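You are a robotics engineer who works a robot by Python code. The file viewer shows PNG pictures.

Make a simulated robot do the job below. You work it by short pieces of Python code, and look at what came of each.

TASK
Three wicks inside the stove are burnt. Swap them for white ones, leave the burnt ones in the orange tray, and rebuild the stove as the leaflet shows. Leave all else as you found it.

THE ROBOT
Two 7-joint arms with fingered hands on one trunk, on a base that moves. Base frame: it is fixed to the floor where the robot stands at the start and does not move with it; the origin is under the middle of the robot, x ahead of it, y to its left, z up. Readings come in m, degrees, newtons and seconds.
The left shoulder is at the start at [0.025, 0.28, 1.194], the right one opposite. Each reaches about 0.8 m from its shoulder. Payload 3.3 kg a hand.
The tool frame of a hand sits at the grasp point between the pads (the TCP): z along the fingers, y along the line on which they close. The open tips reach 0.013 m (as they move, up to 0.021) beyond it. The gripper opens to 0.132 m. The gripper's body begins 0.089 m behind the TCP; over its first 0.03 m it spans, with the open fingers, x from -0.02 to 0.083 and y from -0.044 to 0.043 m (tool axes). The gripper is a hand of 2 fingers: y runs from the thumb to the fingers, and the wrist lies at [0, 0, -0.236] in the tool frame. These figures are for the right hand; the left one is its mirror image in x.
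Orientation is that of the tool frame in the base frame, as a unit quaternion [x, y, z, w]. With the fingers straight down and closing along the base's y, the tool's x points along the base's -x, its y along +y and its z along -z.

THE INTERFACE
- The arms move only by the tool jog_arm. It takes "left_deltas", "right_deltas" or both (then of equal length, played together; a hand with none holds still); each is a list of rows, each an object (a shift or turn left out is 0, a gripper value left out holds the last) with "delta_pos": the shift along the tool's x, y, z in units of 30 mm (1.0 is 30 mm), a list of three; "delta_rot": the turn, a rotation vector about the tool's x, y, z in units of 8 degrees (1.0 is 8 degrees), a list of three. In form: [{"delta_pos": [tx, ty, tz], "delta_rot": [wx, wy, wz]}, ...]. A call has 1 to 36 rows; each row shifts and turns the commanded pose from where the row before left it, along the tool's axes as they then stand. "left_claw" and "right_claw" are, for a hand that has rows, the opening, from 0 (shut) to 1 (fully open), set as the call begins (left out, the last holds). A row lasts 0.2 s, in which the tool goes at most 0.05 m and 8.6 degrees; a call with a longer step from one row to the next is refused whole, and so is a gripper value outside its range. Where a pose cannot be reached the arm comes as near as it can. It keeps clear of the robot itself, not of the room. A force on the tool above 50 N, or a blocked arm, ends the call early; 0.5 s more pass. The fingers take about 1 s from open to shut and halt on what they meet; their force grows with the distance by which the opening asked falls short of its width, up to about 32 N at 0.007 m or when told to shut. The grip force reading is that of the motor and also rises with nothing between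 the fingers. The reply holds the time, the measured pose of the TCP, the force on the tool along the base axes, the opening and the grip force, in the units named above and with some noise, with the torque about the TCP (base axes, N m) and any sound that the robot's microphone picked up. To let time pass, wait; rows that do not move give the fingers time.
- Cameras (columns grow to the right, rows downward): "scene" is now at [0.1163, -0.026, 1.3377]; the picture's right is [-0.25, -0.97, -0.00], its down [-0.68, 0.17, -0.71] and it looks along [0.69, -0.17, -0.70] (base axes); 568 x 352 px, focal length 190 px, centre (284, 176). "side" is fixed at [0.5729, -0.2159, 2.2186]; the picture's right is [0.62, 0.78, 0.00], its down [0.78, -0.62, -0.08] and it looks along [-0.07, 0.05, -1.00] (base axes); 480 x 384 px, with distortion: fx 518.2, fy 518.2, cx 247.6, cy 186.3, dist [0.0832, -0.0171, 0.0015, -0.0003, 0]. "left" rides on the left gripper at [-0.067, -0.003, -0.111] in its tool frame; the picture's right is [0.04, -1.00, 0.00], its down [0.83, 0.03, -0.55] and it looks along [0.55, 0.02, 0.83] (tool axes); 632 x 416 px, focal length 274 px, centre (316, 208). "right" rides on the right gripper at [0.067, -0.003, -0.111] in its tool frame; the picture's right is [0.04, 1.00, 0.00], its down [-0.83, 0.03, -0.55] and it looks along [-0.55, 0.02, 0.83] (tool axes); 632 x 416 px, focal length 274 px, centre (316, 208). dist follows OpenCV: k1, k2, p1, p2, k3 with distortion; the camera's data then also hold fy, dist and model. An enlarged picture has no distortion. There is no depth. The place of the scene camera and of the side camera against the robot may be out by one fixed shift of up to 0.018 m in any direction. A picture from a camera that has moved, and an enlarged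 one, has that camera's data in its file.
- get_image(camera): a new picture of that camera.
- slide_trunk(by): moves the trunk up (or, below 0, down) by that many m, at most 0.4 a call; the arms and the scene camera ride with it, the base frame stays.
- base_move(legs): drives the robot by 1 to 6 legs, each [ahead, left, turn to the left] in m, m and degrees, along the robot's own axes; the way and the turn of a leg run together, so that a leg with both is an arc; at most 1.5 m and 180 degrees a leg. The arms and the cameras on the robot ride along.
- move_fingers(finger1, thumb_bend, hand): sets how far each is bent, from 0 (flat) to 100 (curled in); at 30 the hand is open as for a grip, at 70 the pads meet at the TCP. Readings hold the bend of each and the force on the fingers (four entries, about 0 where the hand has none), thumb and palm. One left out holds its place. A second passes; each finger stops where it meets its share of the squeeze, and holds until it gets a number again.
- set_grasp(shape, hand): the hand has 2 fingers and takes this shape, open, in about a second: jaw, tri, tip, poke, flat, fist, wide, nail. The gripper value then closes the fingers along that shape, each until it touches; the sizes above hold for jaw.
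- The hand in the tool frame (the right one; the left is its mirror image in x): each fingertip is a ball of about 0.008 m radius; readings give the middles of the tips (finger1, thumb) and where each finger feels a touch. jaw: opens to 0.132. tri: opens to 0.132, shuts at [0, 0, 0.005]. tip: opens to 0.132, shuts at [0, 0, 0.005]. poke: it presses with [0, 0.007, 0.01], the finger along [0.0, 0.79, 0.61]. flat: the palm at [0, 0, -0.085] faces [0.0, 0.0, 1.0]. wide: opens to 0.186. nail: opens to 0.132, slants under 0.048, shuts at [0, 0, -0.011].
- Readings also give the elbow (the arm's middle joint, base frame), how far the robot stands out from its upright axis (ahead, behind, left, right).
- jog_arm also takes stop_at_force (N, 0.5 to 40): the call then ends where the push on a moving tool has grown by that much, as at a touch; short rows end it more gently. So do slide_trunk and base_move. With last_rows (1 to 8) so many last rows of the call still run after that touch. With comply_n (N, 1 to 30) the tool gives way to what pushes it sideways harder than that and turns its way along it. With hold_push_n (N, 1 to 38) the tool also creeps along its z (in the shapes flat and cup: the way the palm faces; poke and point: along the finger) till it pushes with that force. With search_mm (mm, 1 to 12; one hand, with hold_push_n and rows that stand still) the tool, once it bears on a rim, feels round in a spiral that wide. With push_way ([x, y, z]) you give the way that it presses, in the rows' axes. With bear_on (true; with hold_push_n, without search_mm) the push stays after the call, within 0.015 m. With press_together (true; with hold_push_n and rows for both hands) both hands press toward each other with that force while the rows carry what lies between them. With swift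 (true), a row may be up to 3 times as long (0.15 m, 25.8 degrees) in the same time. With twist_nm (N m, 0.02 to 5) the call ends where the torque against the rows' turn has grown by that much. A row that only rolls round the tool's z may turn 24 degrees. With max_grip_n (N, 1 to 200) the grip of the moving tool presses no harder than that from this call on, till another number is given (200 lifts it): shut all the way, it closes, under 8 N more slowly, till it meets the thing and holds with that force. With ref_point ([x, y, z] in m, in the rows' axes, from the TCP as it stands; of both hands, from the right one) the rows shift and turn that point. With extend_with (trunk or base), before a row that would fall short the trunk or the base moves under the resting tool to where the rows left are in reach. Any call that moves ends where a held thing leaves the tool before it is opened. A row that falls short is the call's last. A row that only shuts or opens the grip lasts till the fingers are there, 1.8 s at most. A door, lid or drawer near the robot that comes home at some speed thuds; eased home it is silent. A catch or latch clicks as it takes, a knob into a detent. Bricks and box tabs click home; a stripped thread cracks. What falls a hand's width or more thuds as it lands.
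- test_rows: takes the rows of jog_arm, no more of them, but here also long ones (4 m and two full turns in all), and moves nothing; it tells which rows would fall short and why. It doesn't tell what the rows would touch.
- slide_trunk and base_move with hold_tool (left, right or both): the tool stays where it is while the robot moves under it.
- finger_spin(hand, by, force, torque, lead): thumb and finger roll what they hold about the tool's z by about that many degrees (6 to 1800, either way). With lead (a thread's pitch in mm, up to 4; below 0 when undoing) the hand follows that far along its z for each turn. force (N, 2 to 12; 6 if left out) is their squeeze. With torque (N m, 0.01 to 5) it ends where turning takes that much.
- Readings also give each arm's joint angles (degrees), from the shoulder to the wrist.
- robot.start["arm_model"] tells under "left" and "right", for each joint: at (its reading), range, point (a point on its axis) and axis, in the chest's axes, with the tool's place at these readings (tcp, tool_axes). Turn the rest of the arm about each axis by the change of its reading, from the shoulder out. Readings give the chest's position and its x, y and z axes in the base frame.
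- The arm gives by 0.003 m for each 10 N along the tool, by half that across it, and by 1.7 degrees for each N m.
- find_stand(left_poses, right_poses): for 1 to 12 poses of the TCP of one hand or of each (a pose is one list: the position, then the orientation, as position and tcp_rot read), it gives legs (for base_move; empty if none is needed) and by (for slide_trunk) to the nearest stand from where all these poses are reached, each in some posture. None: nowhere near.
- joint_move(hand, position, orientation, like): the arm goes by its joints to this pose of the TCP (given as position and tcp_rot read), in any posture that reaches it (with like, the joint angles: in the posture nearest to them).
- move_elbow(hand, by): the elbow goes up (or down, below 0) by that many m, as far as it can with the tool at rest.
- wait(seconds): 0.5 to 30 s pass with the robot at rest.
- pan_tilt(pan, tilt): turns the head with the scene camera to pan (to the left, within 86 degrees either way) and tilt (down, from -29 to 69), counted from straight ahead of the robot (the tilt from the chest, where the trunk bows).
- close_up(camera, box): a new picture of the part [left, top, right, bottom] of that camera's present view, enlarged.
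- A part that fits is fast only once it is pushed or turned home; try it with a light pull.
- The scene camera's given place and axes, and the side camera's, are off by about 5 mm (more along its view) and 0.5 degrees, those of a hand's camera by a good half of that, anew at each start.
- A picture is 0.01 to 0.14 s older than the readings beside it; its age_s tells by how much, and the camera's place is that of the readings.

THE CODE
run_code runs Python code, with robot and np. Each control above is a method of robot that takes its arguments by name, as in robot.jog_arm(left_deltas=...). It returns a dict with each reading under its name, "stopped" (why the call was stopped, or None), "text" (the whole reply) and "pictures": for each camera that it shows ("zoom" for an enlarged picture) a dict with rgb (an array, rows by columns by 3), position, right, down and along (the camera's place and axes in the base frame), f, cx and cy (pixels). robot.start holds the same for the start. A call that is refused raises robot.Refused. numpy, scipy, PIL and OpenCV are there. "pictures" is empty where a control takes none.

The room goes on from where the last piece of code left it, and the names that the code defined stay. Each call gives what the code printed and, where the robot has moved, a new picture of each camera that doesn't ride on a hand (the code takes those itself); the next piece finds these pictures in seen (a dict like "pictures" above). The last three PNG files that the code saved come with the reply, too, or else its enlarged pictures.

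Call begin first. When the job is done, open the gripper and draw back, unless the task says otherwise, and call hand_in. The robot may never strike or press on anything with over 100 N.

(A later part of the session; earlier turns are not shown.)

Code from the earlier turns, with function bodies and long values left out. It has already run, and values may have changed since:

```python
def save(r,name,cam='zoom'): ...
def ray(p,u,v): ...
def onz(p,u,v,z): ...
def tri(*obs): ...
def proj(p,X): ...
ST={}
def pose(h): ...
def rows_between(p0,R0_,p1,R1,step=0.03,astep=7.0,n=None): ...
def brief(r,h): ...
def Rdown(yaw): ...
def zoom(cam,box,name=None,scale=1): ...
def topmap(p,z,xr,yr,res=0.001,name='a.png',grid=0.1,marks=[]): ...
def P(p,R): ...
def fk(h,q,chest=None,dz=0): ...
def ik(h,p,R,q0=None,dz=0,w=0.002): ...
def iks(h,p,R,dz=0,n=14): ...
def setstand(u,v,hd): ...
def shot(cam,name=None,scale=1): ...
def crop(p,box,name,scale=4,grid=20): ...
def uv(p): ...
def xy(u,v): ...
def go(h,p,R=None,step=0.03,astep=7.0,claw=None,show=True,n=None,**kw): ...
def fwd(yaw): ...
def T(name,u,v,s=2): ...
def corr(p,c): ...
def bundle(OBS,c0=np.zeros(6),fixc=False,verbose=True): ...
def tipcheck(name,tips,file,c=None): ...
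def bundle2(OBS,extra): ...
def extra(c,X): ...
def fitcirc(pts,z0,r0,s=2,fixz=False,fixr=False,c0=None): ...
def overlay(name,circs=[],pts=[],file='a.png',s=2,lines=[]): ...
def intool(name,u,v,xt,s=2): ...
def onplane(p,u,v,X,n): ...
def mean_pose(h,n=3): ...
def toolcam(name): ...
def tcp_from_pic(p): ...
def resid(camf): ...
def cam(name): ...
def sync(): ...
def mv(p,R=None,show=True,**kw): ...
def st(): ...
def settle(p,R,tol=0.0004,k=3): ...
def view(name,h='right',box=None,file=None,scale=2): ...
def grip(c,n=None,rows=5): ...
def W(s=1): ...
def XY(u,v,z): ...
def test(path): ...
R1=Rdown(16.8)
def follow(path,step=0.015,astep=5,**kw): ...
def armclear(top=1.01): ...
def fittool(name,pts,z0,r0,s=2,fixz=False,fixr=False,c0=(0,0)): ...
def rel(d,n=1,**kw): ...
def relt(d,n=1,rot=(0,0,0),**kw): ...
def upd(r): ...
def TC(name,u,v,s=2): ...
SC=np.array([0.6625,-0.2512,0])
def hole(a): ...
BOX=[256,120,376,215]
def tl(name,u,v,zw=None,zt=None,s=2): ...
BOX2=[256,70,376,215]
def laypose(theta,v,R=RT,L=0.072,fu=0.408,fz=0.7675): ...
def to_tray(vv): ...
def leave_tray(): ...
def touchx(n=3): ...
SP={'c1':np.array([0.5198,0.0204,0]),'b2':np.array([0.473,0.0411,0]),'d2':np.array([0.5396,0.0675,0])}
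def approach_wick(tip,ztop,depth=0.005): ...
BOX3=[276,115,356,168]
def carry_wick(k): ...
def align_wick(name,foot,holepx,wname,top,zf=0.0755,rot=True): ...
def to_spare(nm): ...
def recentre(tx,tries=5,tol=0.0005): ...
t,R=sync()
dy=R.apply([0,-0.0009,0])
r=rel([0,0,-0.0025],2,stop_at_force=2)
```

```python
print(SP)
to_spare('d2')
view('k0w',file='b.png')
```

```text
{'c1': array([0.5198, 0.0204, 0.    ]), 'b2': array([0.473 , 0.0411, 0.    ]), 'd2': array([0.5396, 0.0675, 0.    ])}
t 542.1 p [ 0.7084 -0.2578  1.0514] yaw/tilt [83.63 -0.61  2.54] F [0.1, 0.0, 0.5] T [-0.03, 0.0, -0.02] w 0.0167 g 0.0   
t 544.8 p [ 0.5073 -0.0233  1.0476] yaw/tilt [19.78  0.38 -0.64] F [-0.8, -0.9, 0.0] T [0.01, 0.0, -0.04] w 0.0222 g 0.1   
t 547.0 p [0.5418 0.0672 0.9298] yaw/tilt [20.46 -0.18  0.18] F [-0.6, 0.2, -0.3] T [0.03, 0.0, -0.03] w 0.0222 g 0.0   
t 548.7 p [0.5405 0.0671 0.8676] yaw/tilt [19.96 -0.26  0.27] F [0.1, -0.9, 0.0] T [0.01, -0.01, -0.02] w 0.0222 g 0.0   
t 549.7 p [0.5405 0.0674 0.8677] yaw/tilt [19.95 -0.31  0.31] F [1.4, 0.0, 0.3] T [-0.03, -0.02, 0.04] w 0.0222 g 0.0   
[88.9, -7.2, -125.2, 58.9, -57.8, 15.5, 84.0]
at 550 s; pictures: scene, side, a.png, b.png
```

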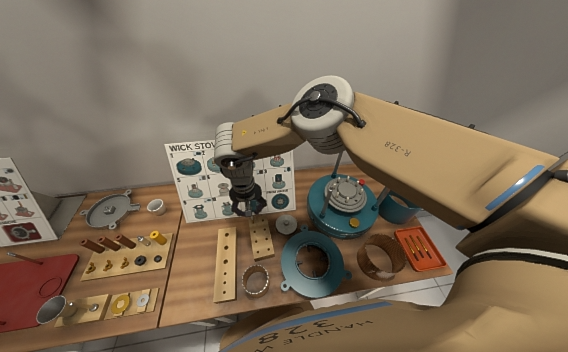

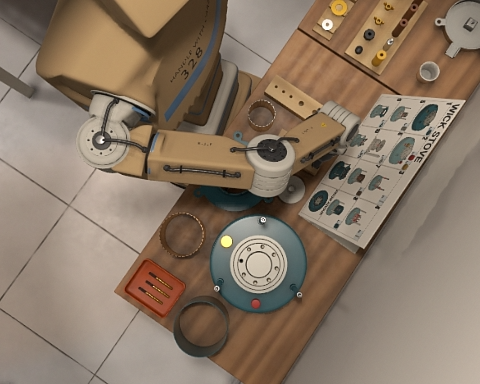

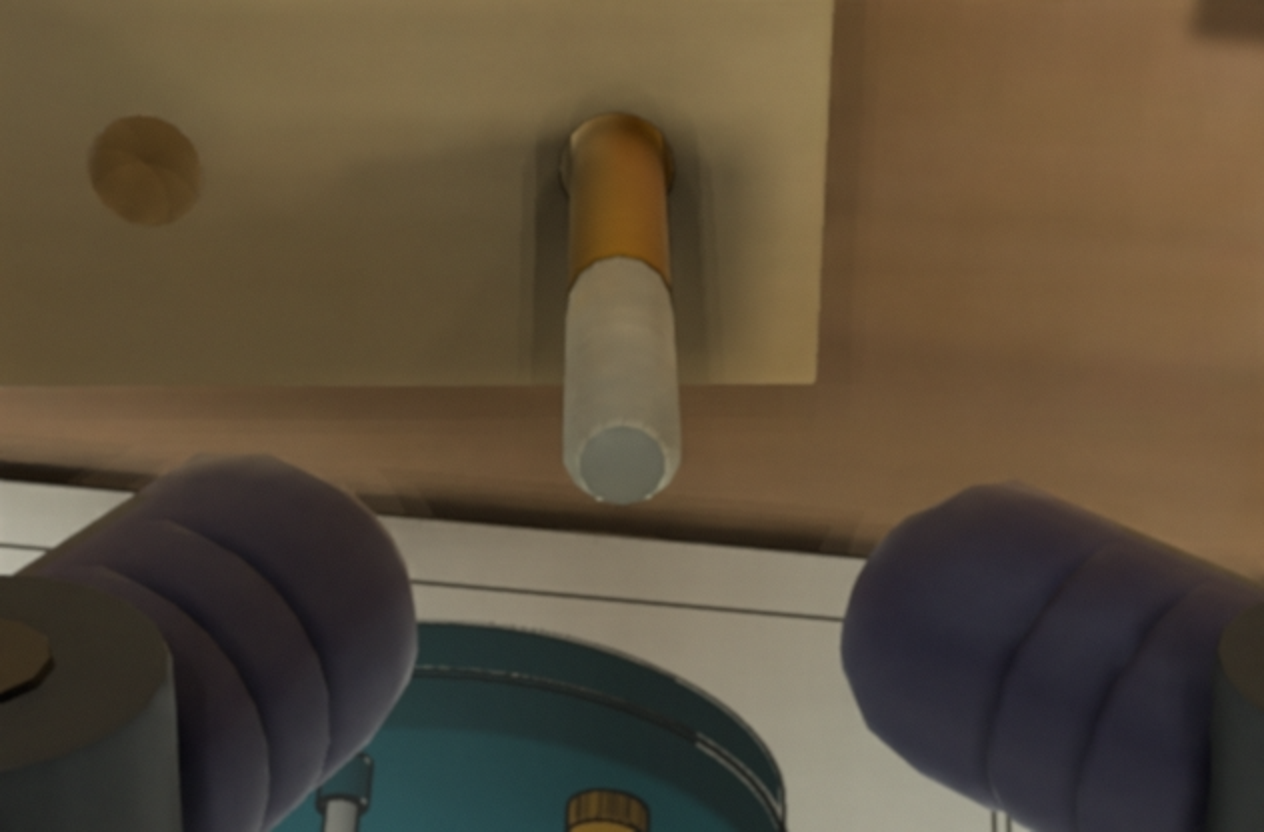

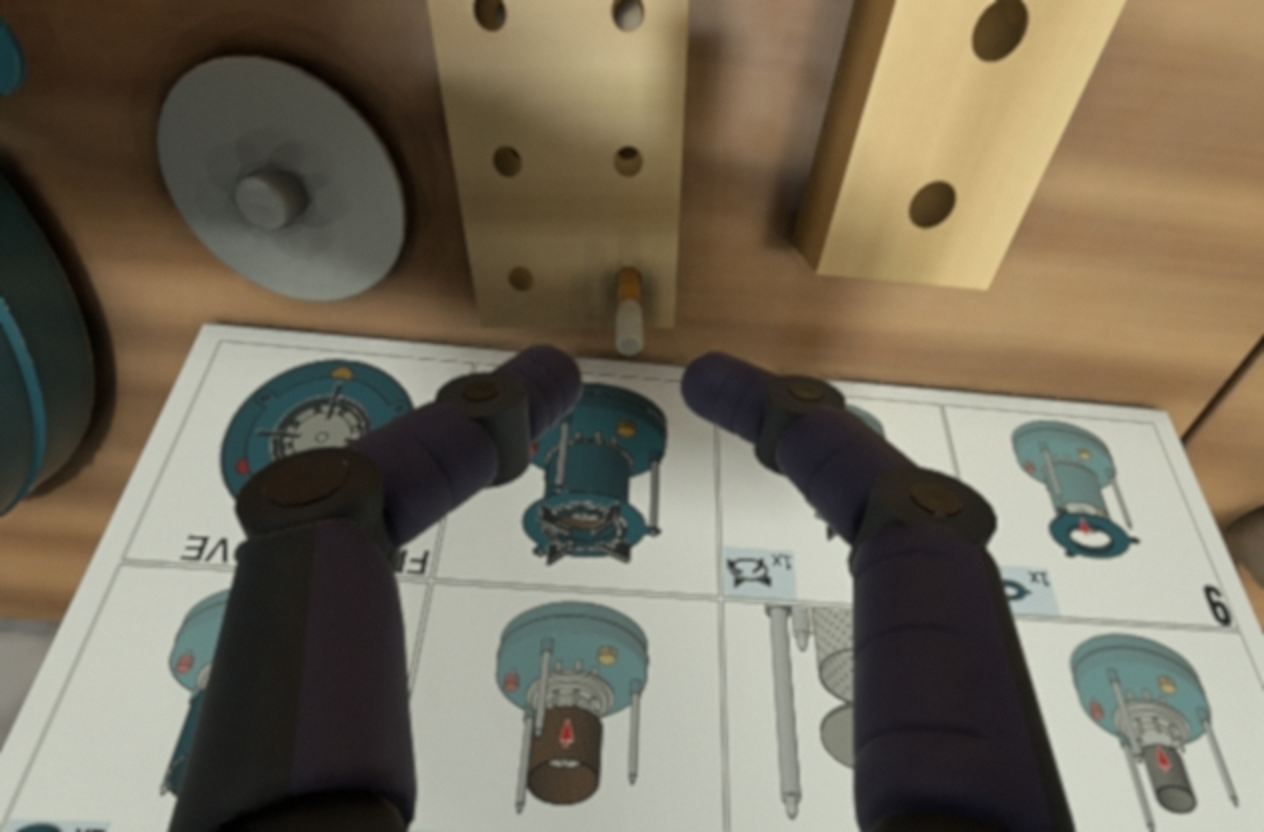

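```python
for z in (0.0218,0.023,0.025): print(z,tl('k0',622,463,zt=z))
x=tl('k0',622,463,zt=0.0225)
r=relt([x[0]-0.0004,x[1]-0.0006,0.010],4,stop_at_force=3)
view('k1',box=BOX,file='a.png')
if not r['stopped']:
    r=relt([0,0,0.0172],6,stop_at_force=3)
    view('k2',box=BOX,file='b.png')
    if not r['stopped']:
        grip(0,5,5);tx=touchx()
        view('k3',box=BOX,file='c.png')
```

```text
0.0218 [0.0013 0.0002 0.0218]
0.023 [0.0007 0.0002 0.023 ]
0.025 [-0.0003  0.0003  0.025 ]
t 550.9 p [0.5389 0.0662 0.8583] yaw/tilt [19.9  -0.1   0.38] F [-0.6, 0.2, 0.4] T [0.0, -0.03, 0.01] w 0.0222 g 0.2   
t 552.6 p [0.5389 0.0673 0.8418] yaw/tilt [19.96 -0.15  0.37] F [1.1, -0.5, -0.5] T [0.01, -0.01, -0.03] w 0.0222 g 0.1   
t 554.5 p [0.5388 0.0672 0.8418] yaw/tilt [19.95 -0.15  0.37] F [0.2, 0.1, 0.3] T [0.03, -0.02, -0.02] w 0.0027 g 4.8   
[[-0.0003, 0.01, 0.0052], [-0.0001, -0.0102, 0.0049]] [5.2, 0.0, 0.1, 0.0, 5.2, 0.1]
touch mean [ 0.      0.0039  0.0055 -0.0001 -0.004   0.0054] x [ 0.0005 -0.0006  0.0003  0.0003 -0.0007  0.0001] w 0.0027 g 5.5
at 556 s; pictures: scene, side, a.png, b.png, c.png
```

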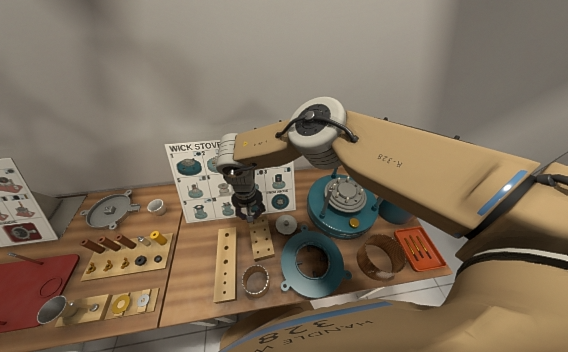

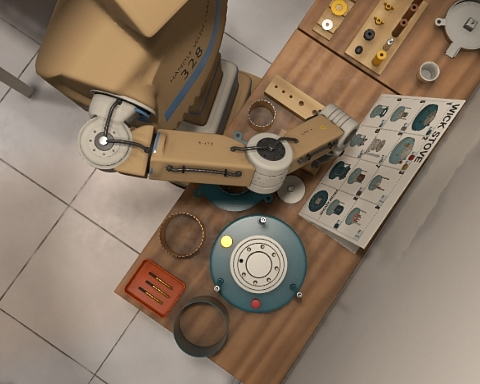

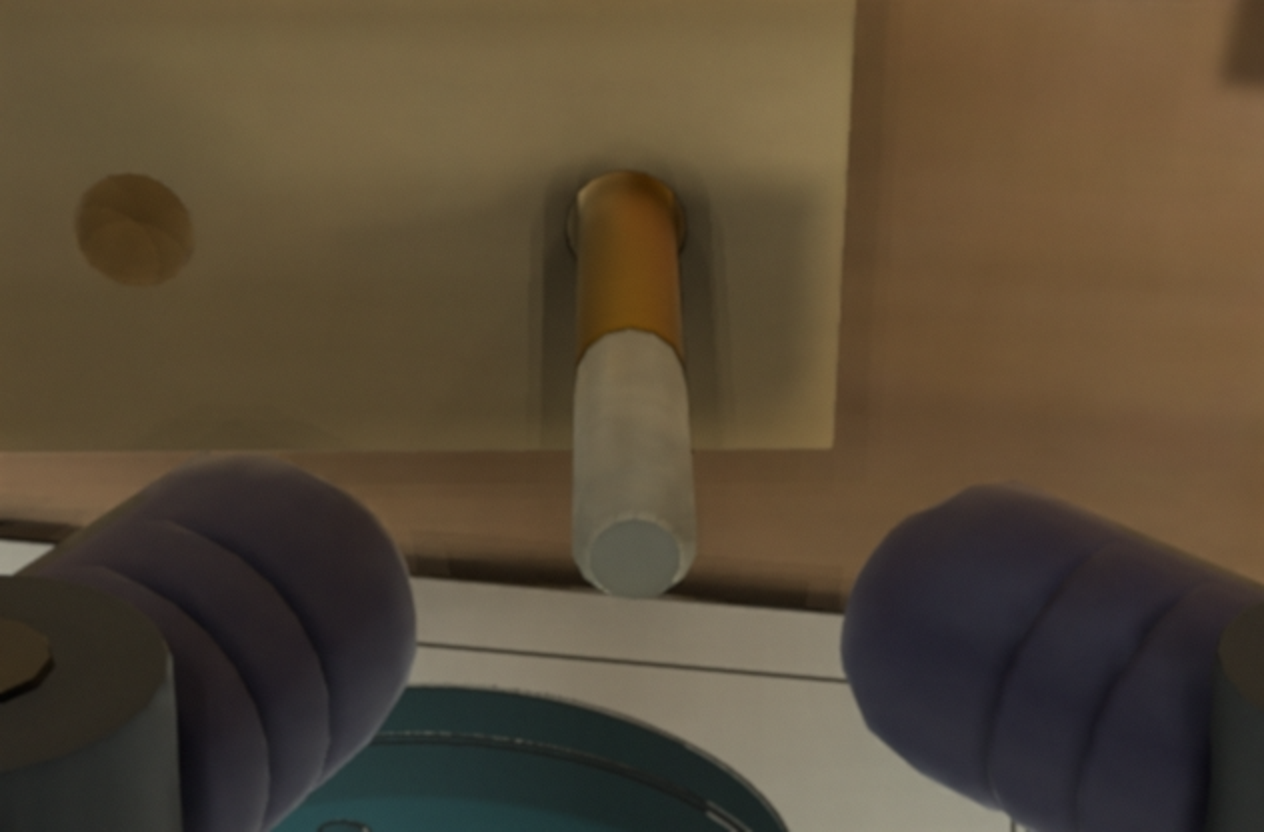

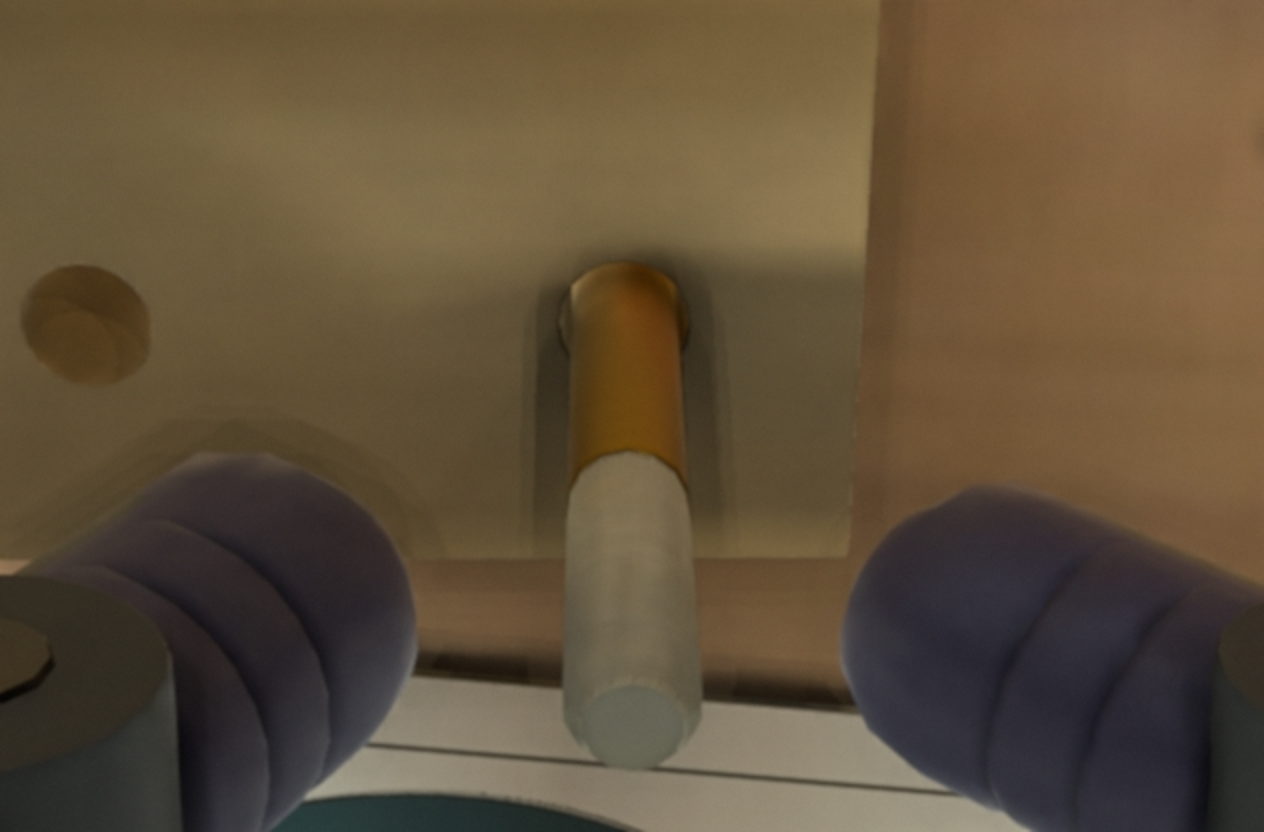

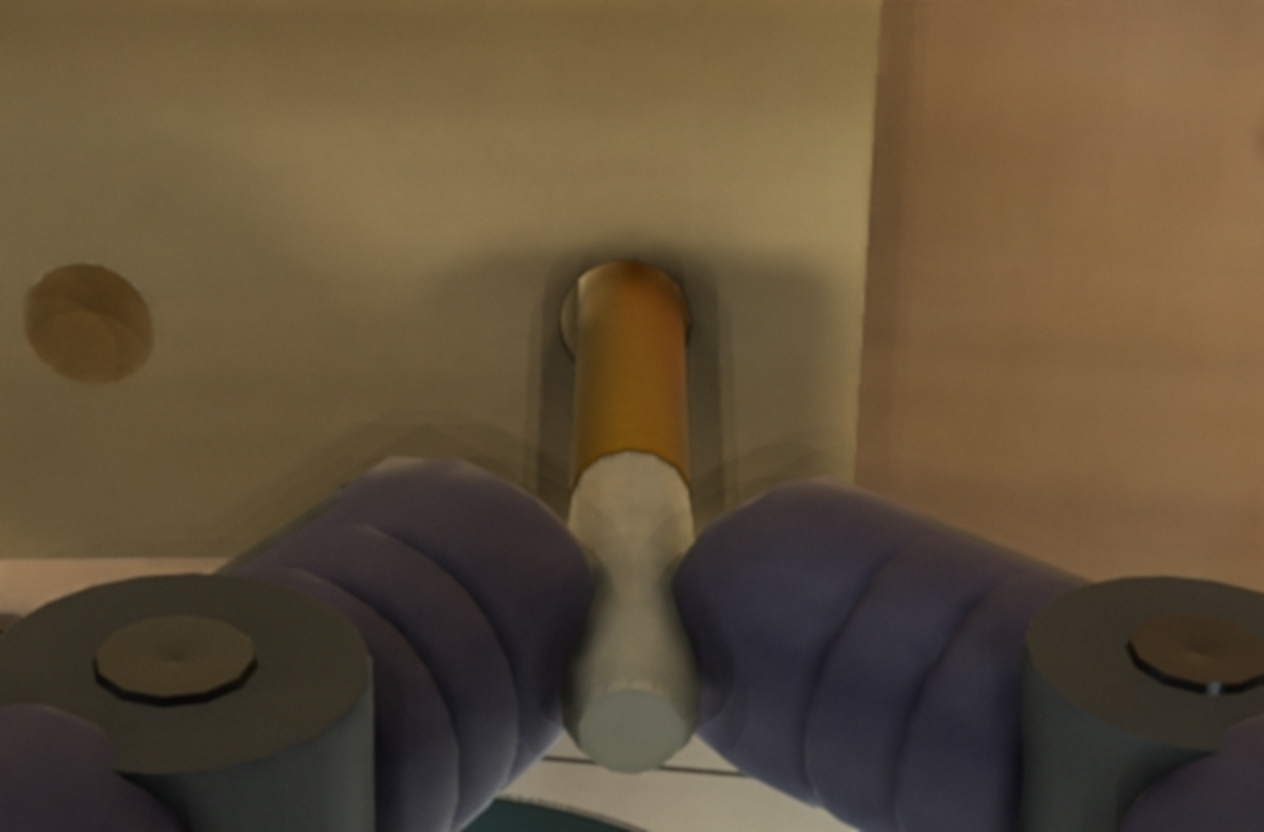

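```python
ok=carry_wick(1);print(ok)
view('i0',box=BOX3,file='a.png');view('i0w',box=BOX2,file='b.png')
```

```text
t 558.1 p [0.5394 0.066  0.8803] yaw/tilt [19.92 -0.26  0.3 ] F [-0.6, 0.6, -0.4] T [0.02, 0.01, -0.02] w 0.0023 g 4.5   
t 560.3 p [ 0.5133 -0.0019  1.0913] yaw/tilt [20.   -0.02 -0.09] F [-0.4, -0.9, -0.2] T [0.0, 0.0, 0.03] w 0.0023 g 4.8   
t 564.3 p [ 0.6247 -0.28    1.0994] yaw/tilt [138.75   0.03   0.19] F [-0.3, 0.1, -0.5] T [0.01, 0.0, 0.0] w 0.0023 g 4.9   
t 565.6 p [ 0.6273 -0.2803  1.002 ] yaw/tilt [138.37  -0.04   0.02] F [0.0, 0.8, -0.1] T [-0.02, 0.03, 0.0] w 0.0023 g 4.3   
t 567.1 p [ 0.6256 -0.2796  0.9653] yaw/tilt [138.93  -0.06   0.12] F [0.7, 0.1, -0.7] T [-0.02, -0.03, -0.02] w 0.0023 g 4.9   
t 567.6 p [ 0.626  -0.2799  0.9656] yaw/tilt [138.94  -0.06   0.09] F [0.1, 0.5, 0.8] T [-0.01, 0.03, -0.02] w 0.0023 g 4.1   
[[-0.0002, 0.0035, 0.0045], [-0.0007, -0.0024, 0.0056]]
True
at 568 s; pictures: scene, side, a.png, b.png
```

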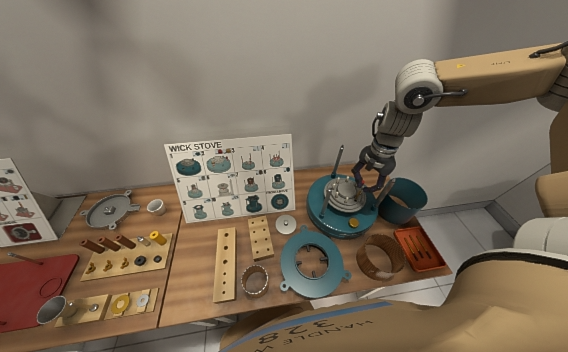

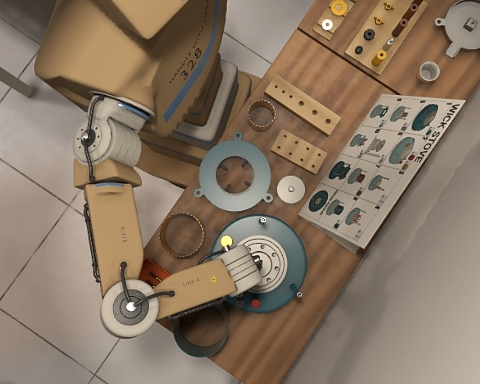

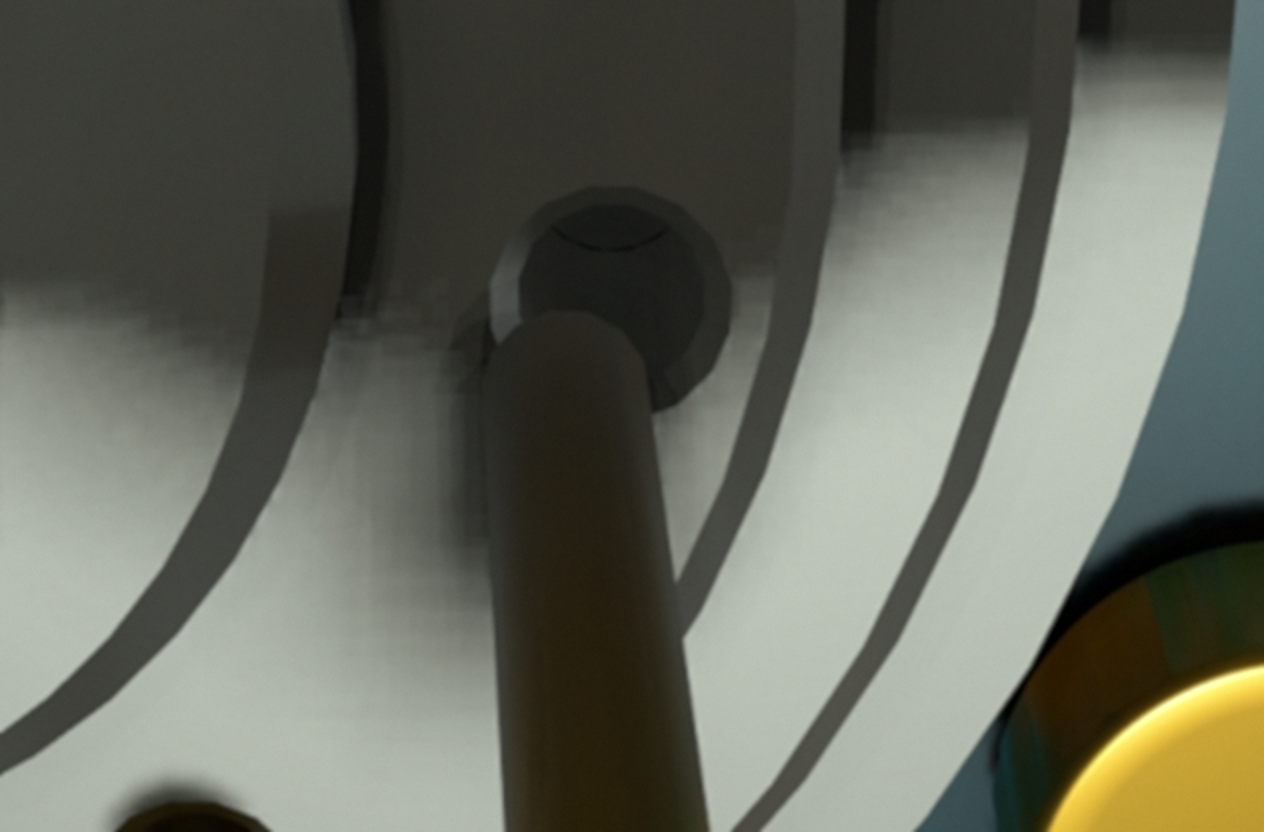

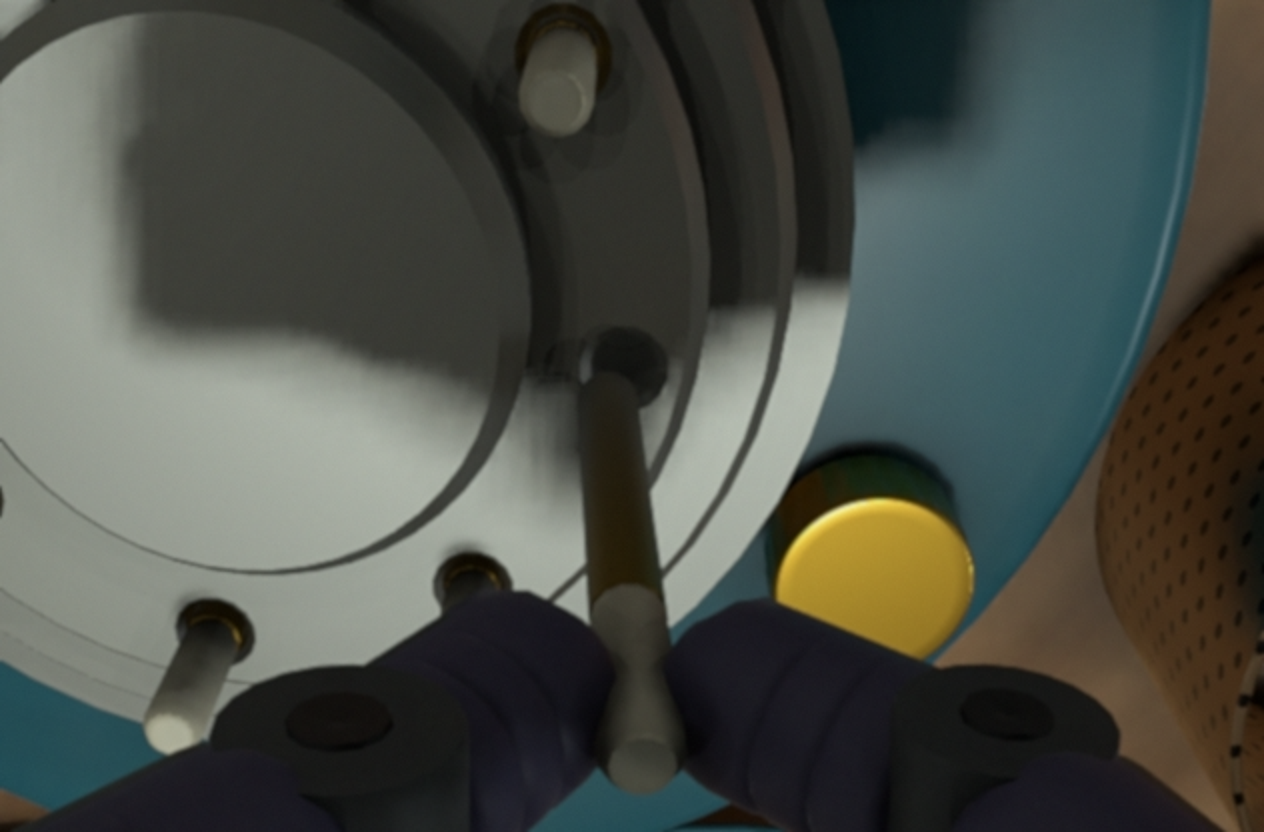

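```python
d,rv=align_wick('i0',(566,386),(611,302),'i0w',(641,763),zf=0.0768)
r=relt(d+[0,0,-0.002],3,rot=rv)
W(0.5)
view('i1',box=BOX3,file='a.png');view('i1w',box=BOX2,file='b.png')
```

```text
foot [-0.0008 -0.0018  0.0768] hole [0.0024 0.0001 0.0786] top [-0.0013  0.0015 -0.0027]
tilt deg [-2.2864 -0.3322  0.002 ]
shift [ 0.0036 -0.0012 -0.    ] gap 0.00182618279064533
t 568.5 p [ 0.6298 -0.2809  0.968 ] yaw/tilt [138.87  -0.41   1.97] F [0.4, 1.0, 0.2] T [0.01, 0.03, -0.01] w 0.0023 g 5.6   
t 569.0 p [ 0.6297 -0.2808  0.9682] yaw/tilt [138.91  -0.39   1.94] F [0.1, 0.2, 0.2] T [-0.03, -0.02, 0.01] w 0.0023 g 5.1
at 569 s; pictures: scene, side, a.png, b.png
```

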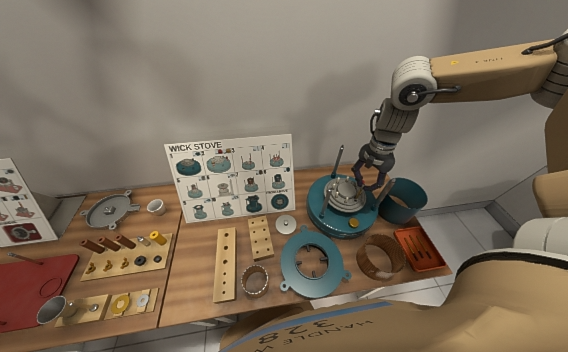

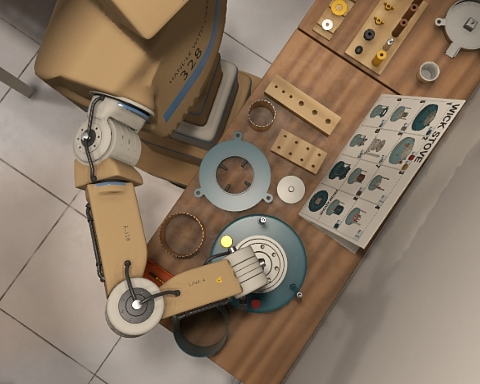

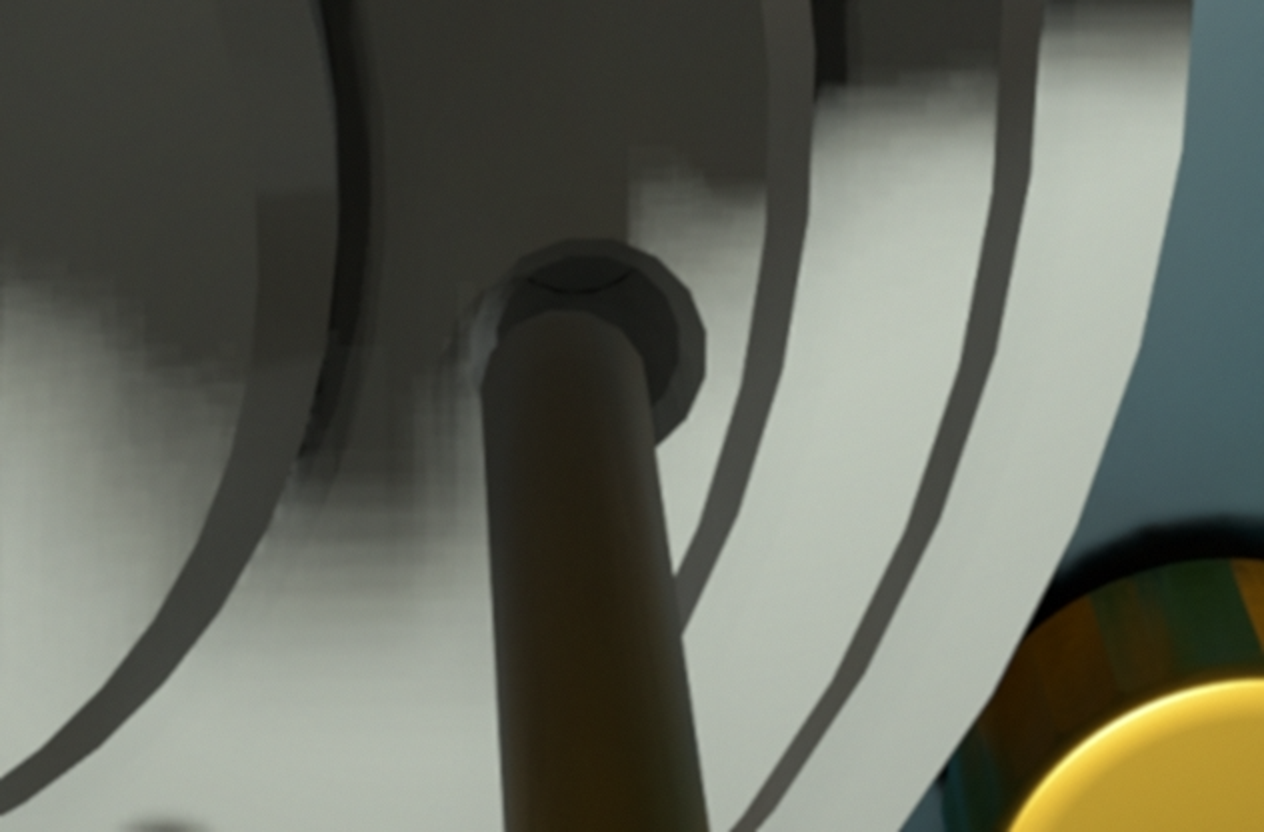

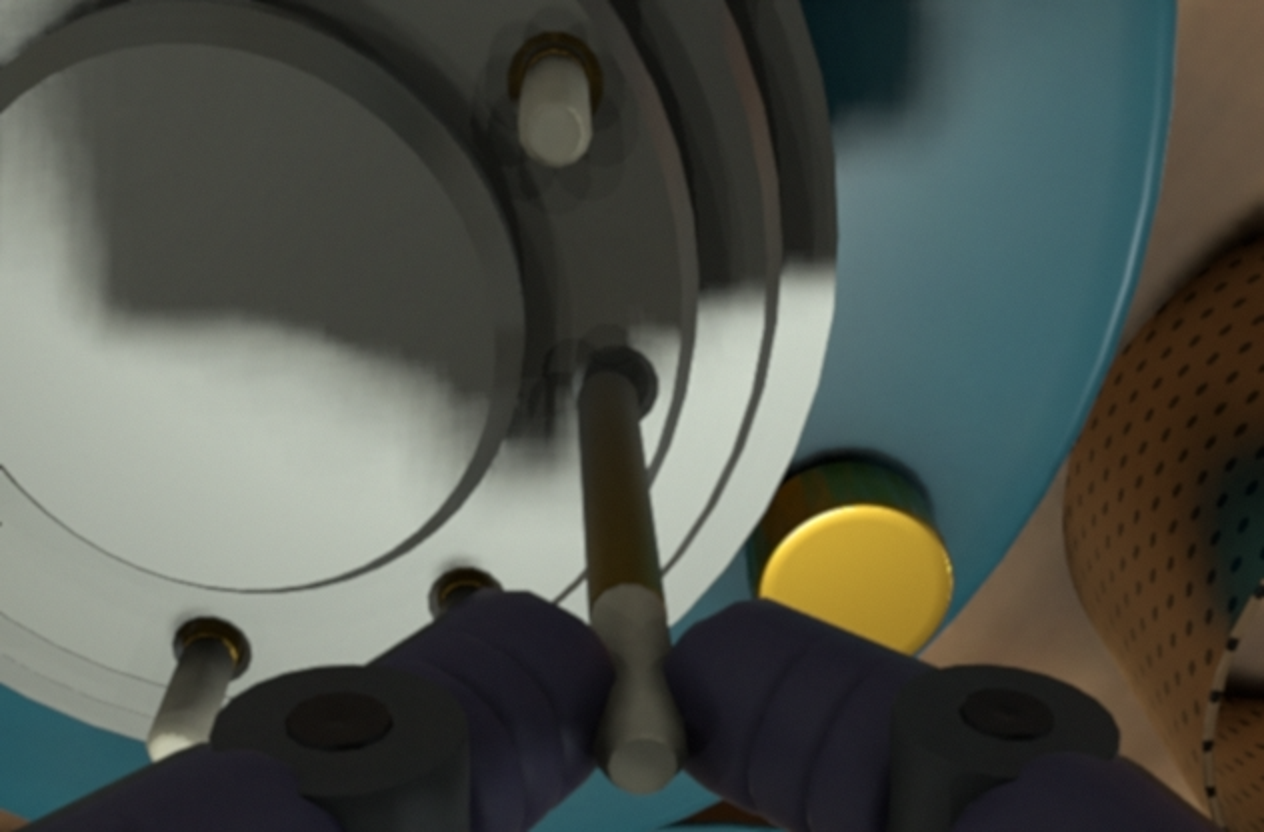

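```python
d,rv=align_wick('i1',(565,386),(588,352),'i1w',(641,763),zf=0.0768,rot=False)
t,R=sync()
dy=R.apply([0,0.0010,0]);dy[2]=0
r=rel(dy+[0,0,-0.002],2,stop_at_force=2)
view('i3',box=BOX3,file='a.png')
```

```text
foot [-0.0008 -0.0018  0.0768] hole [-0.0008 -0.0008  0.0812] top [-0.0013  0.0015 -0.0027]
tilt deg [-0.4698 -0.0051  0.003 ]
shift [0.     0.0011 0.    ] gap 0.004324005695852546
t 569.6 p [ 0.6294 -0.2816  0.9661] yaw/tilt [138.87  -0.53   2.01] F [0.1, -0.6, 0.7] T [0.0, 0.03, 0.02] w 0.0023 g 5.1
at 570 s; pictures: scene, side, a.png
```

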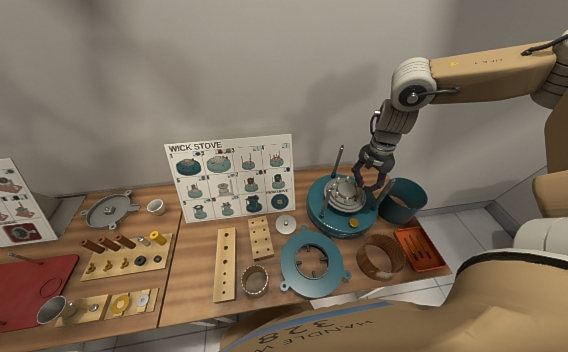

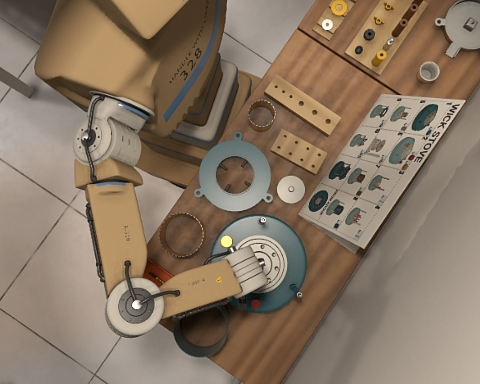

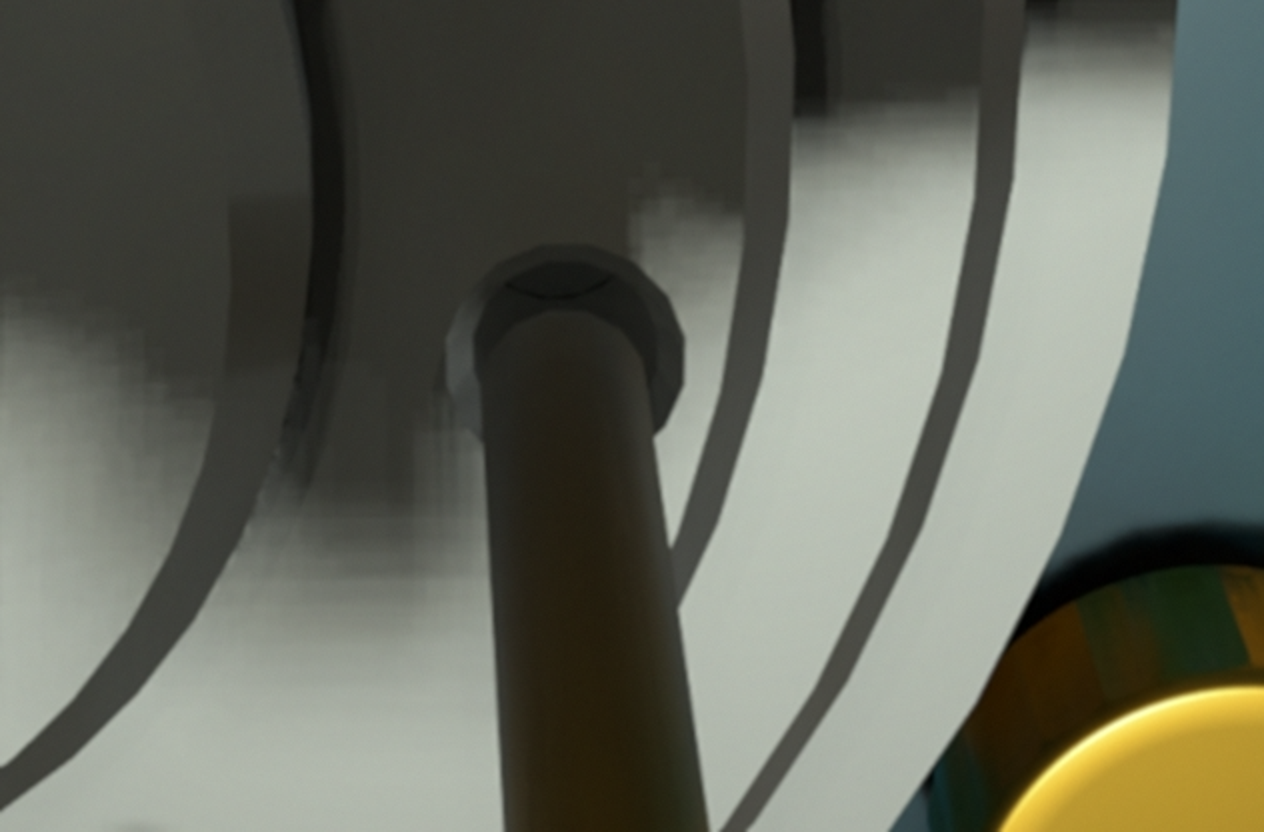

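```python
r=rel([0,0,-0.009],6,stop_at_force=2)
view('i4',box=BOX3,file='a.png')
```

```text
t 571.2 p [ 0.6288 -0.2835  0.957 ] yaw/tilt [138.93  -0.45   2.04] F [-0.3, -0.1, -0.1] T [-0.01, 0.02, -0.01] w 0.0023 g 5.2
at 571 s; pictures: scene, side, a.png
```

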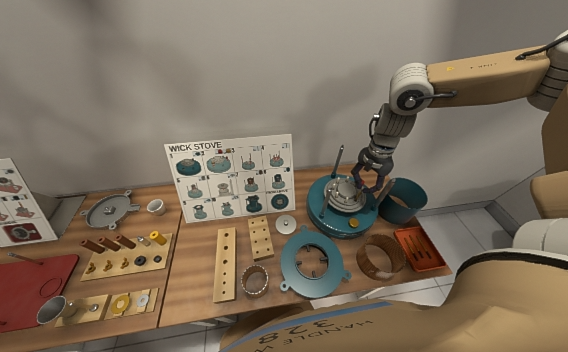

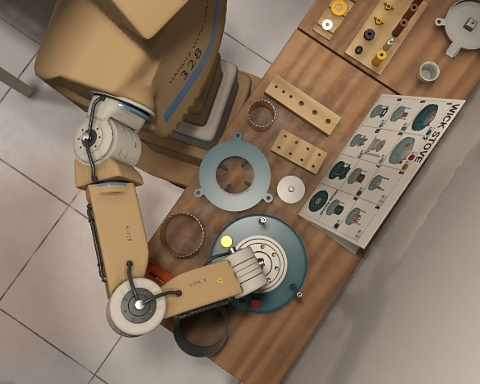

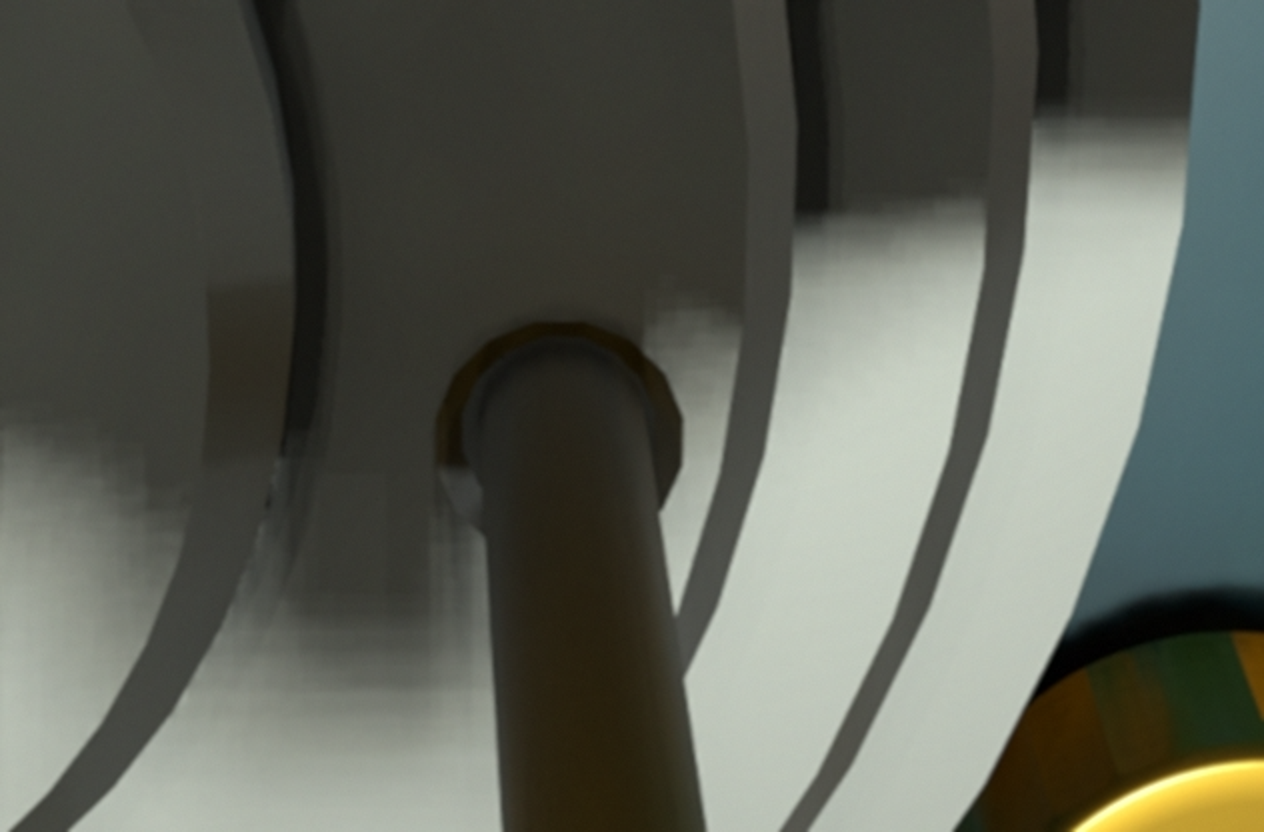

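```python
r=rel([0,0,-0.046],15,stop_at_force=3)
view('i5',box=BOX2,file='a.png')
print(ST.get('right_touch'))
```

```text
t 574.5 p [ 0.6272 -0.2823  0.9107] yaw/tilt [138.99  -0.52   2.  ] F [0.1, 1.6, 0.5] T [-0.02, 0.02, 0.02] w 0.0023 g 4.9   
[[0.0004, 0.0037, 0.005], [0.0002, -0.0027, 0.0051]]
at 575 s; pictures: scene, side, a.png
```

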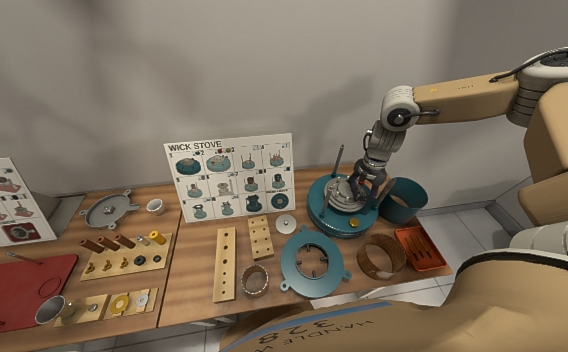

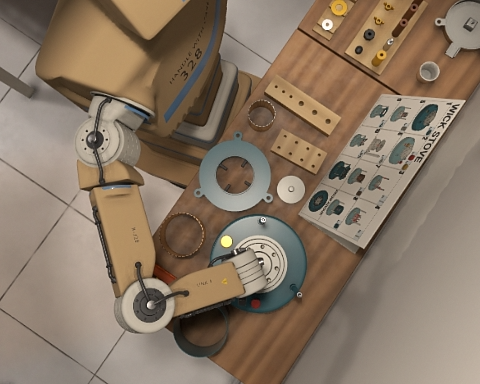

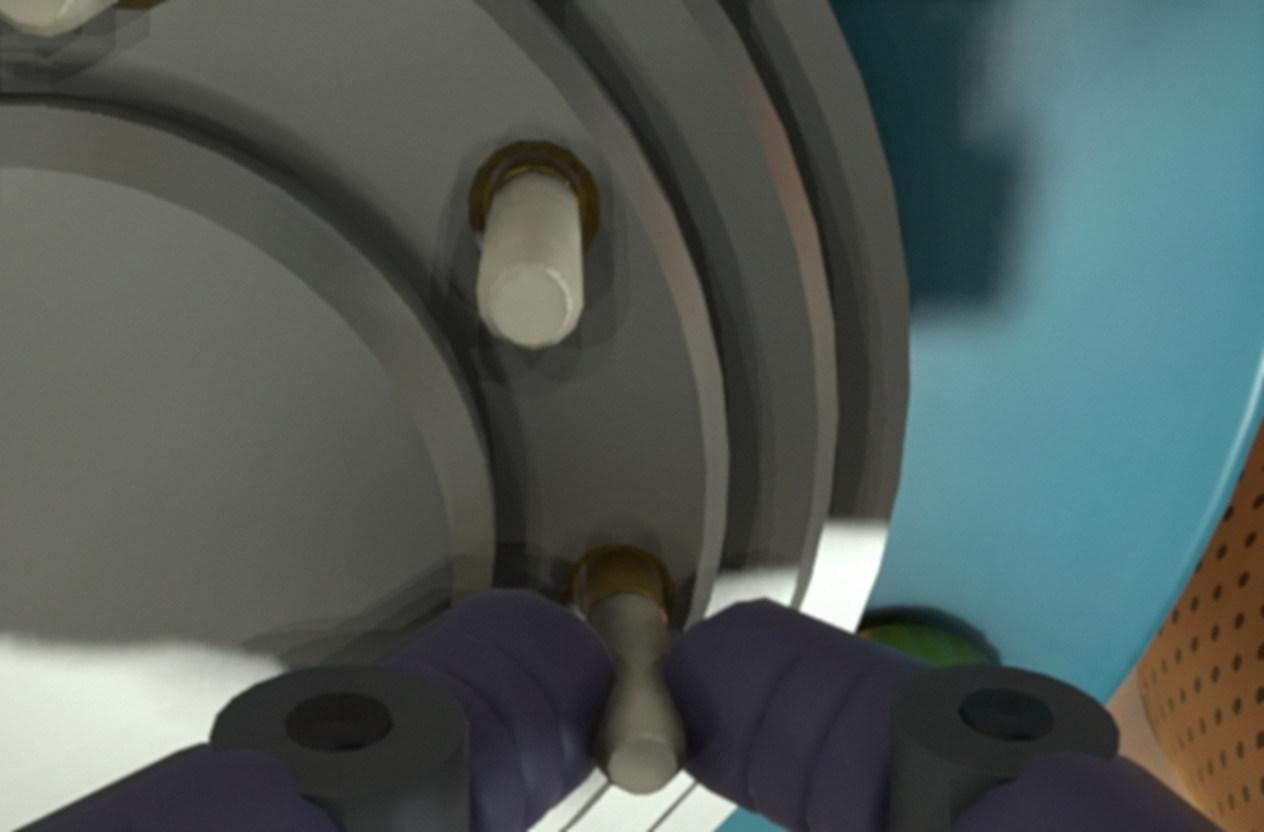

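```python
r=rel([0,0,-0.0025],2,stop_at_force=2)
grip(0.13,None,4)
view('i6',box=BOX2,file='a.png')
rel([0,0,0.04],5)
t,R=sync()
mv([t[0],t[1],1.04],R,step=0.02)
mv(np.r_[SC[:2],1.04],R1,astep=8,claw=0.75)
W(0.5)
view('ring',box=[220,40,412,200],file='b.png')
zoom('scene',[310,165,385,225],'c.png',2)
```

```text
t 575.3 p [ 0.629  -0.2819  0.9094] yaw/tilt [138.88  -0.49   1.96] F [-0.2, 1.8, -0.5] T [0.02, 0.02, 0.03] w 0.0023 g 4.3   
t 577.2 p [ 0.6281 -0.2835  0.9102] yaw/tilt [138.94  -0.52   2.21] F [-1.5, -3.5, 4.0] T [0.0, -0.04, -0.02] w 0.0163 g 0.0   
[[-0.0002, 0.0167, 0.0066], [-0.0004, -0.0157, 0.0036]] [0.1, 0.0, 0.0, 0.1, 5.7, 0.1]
t 578.6 p [ 0.6279 -0.282   0.9491] yaw/tilt [138.88  -0.61   2.02] F [-0.3, -1.8, -0.3] T [-0.01, 0.0, 0.0] w 0.0168 g 0.0   
t 580.0 p [ 0.629  -0.2817  1.0397] yaw/tilt [138.84  -0.55   2.03] F [0.2, -0.7, -0.8] T [0.02, -0.03, 0.01] w 0.0168 g 0.0   
t 583.7 p [ 0.663  -0.2516  1.0402] yaw/tilt [16.58  0.02 -0.08] F [0.1, -0.2, -0.7] T [0.04, 0.02, 0.02] w 0.0986 g 0.2   
t 584.2 p [ 0.6635 -0.2508  1.0406] yaw/tilt [16.59  0.13 -0.02] F [-0.4, -0.1, 0.2] T [-0.02, 0.0, -0.04] w 0.0986 g 0.0
at 584 s; pictures: scene, side, a.png, b.png, c.png
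```

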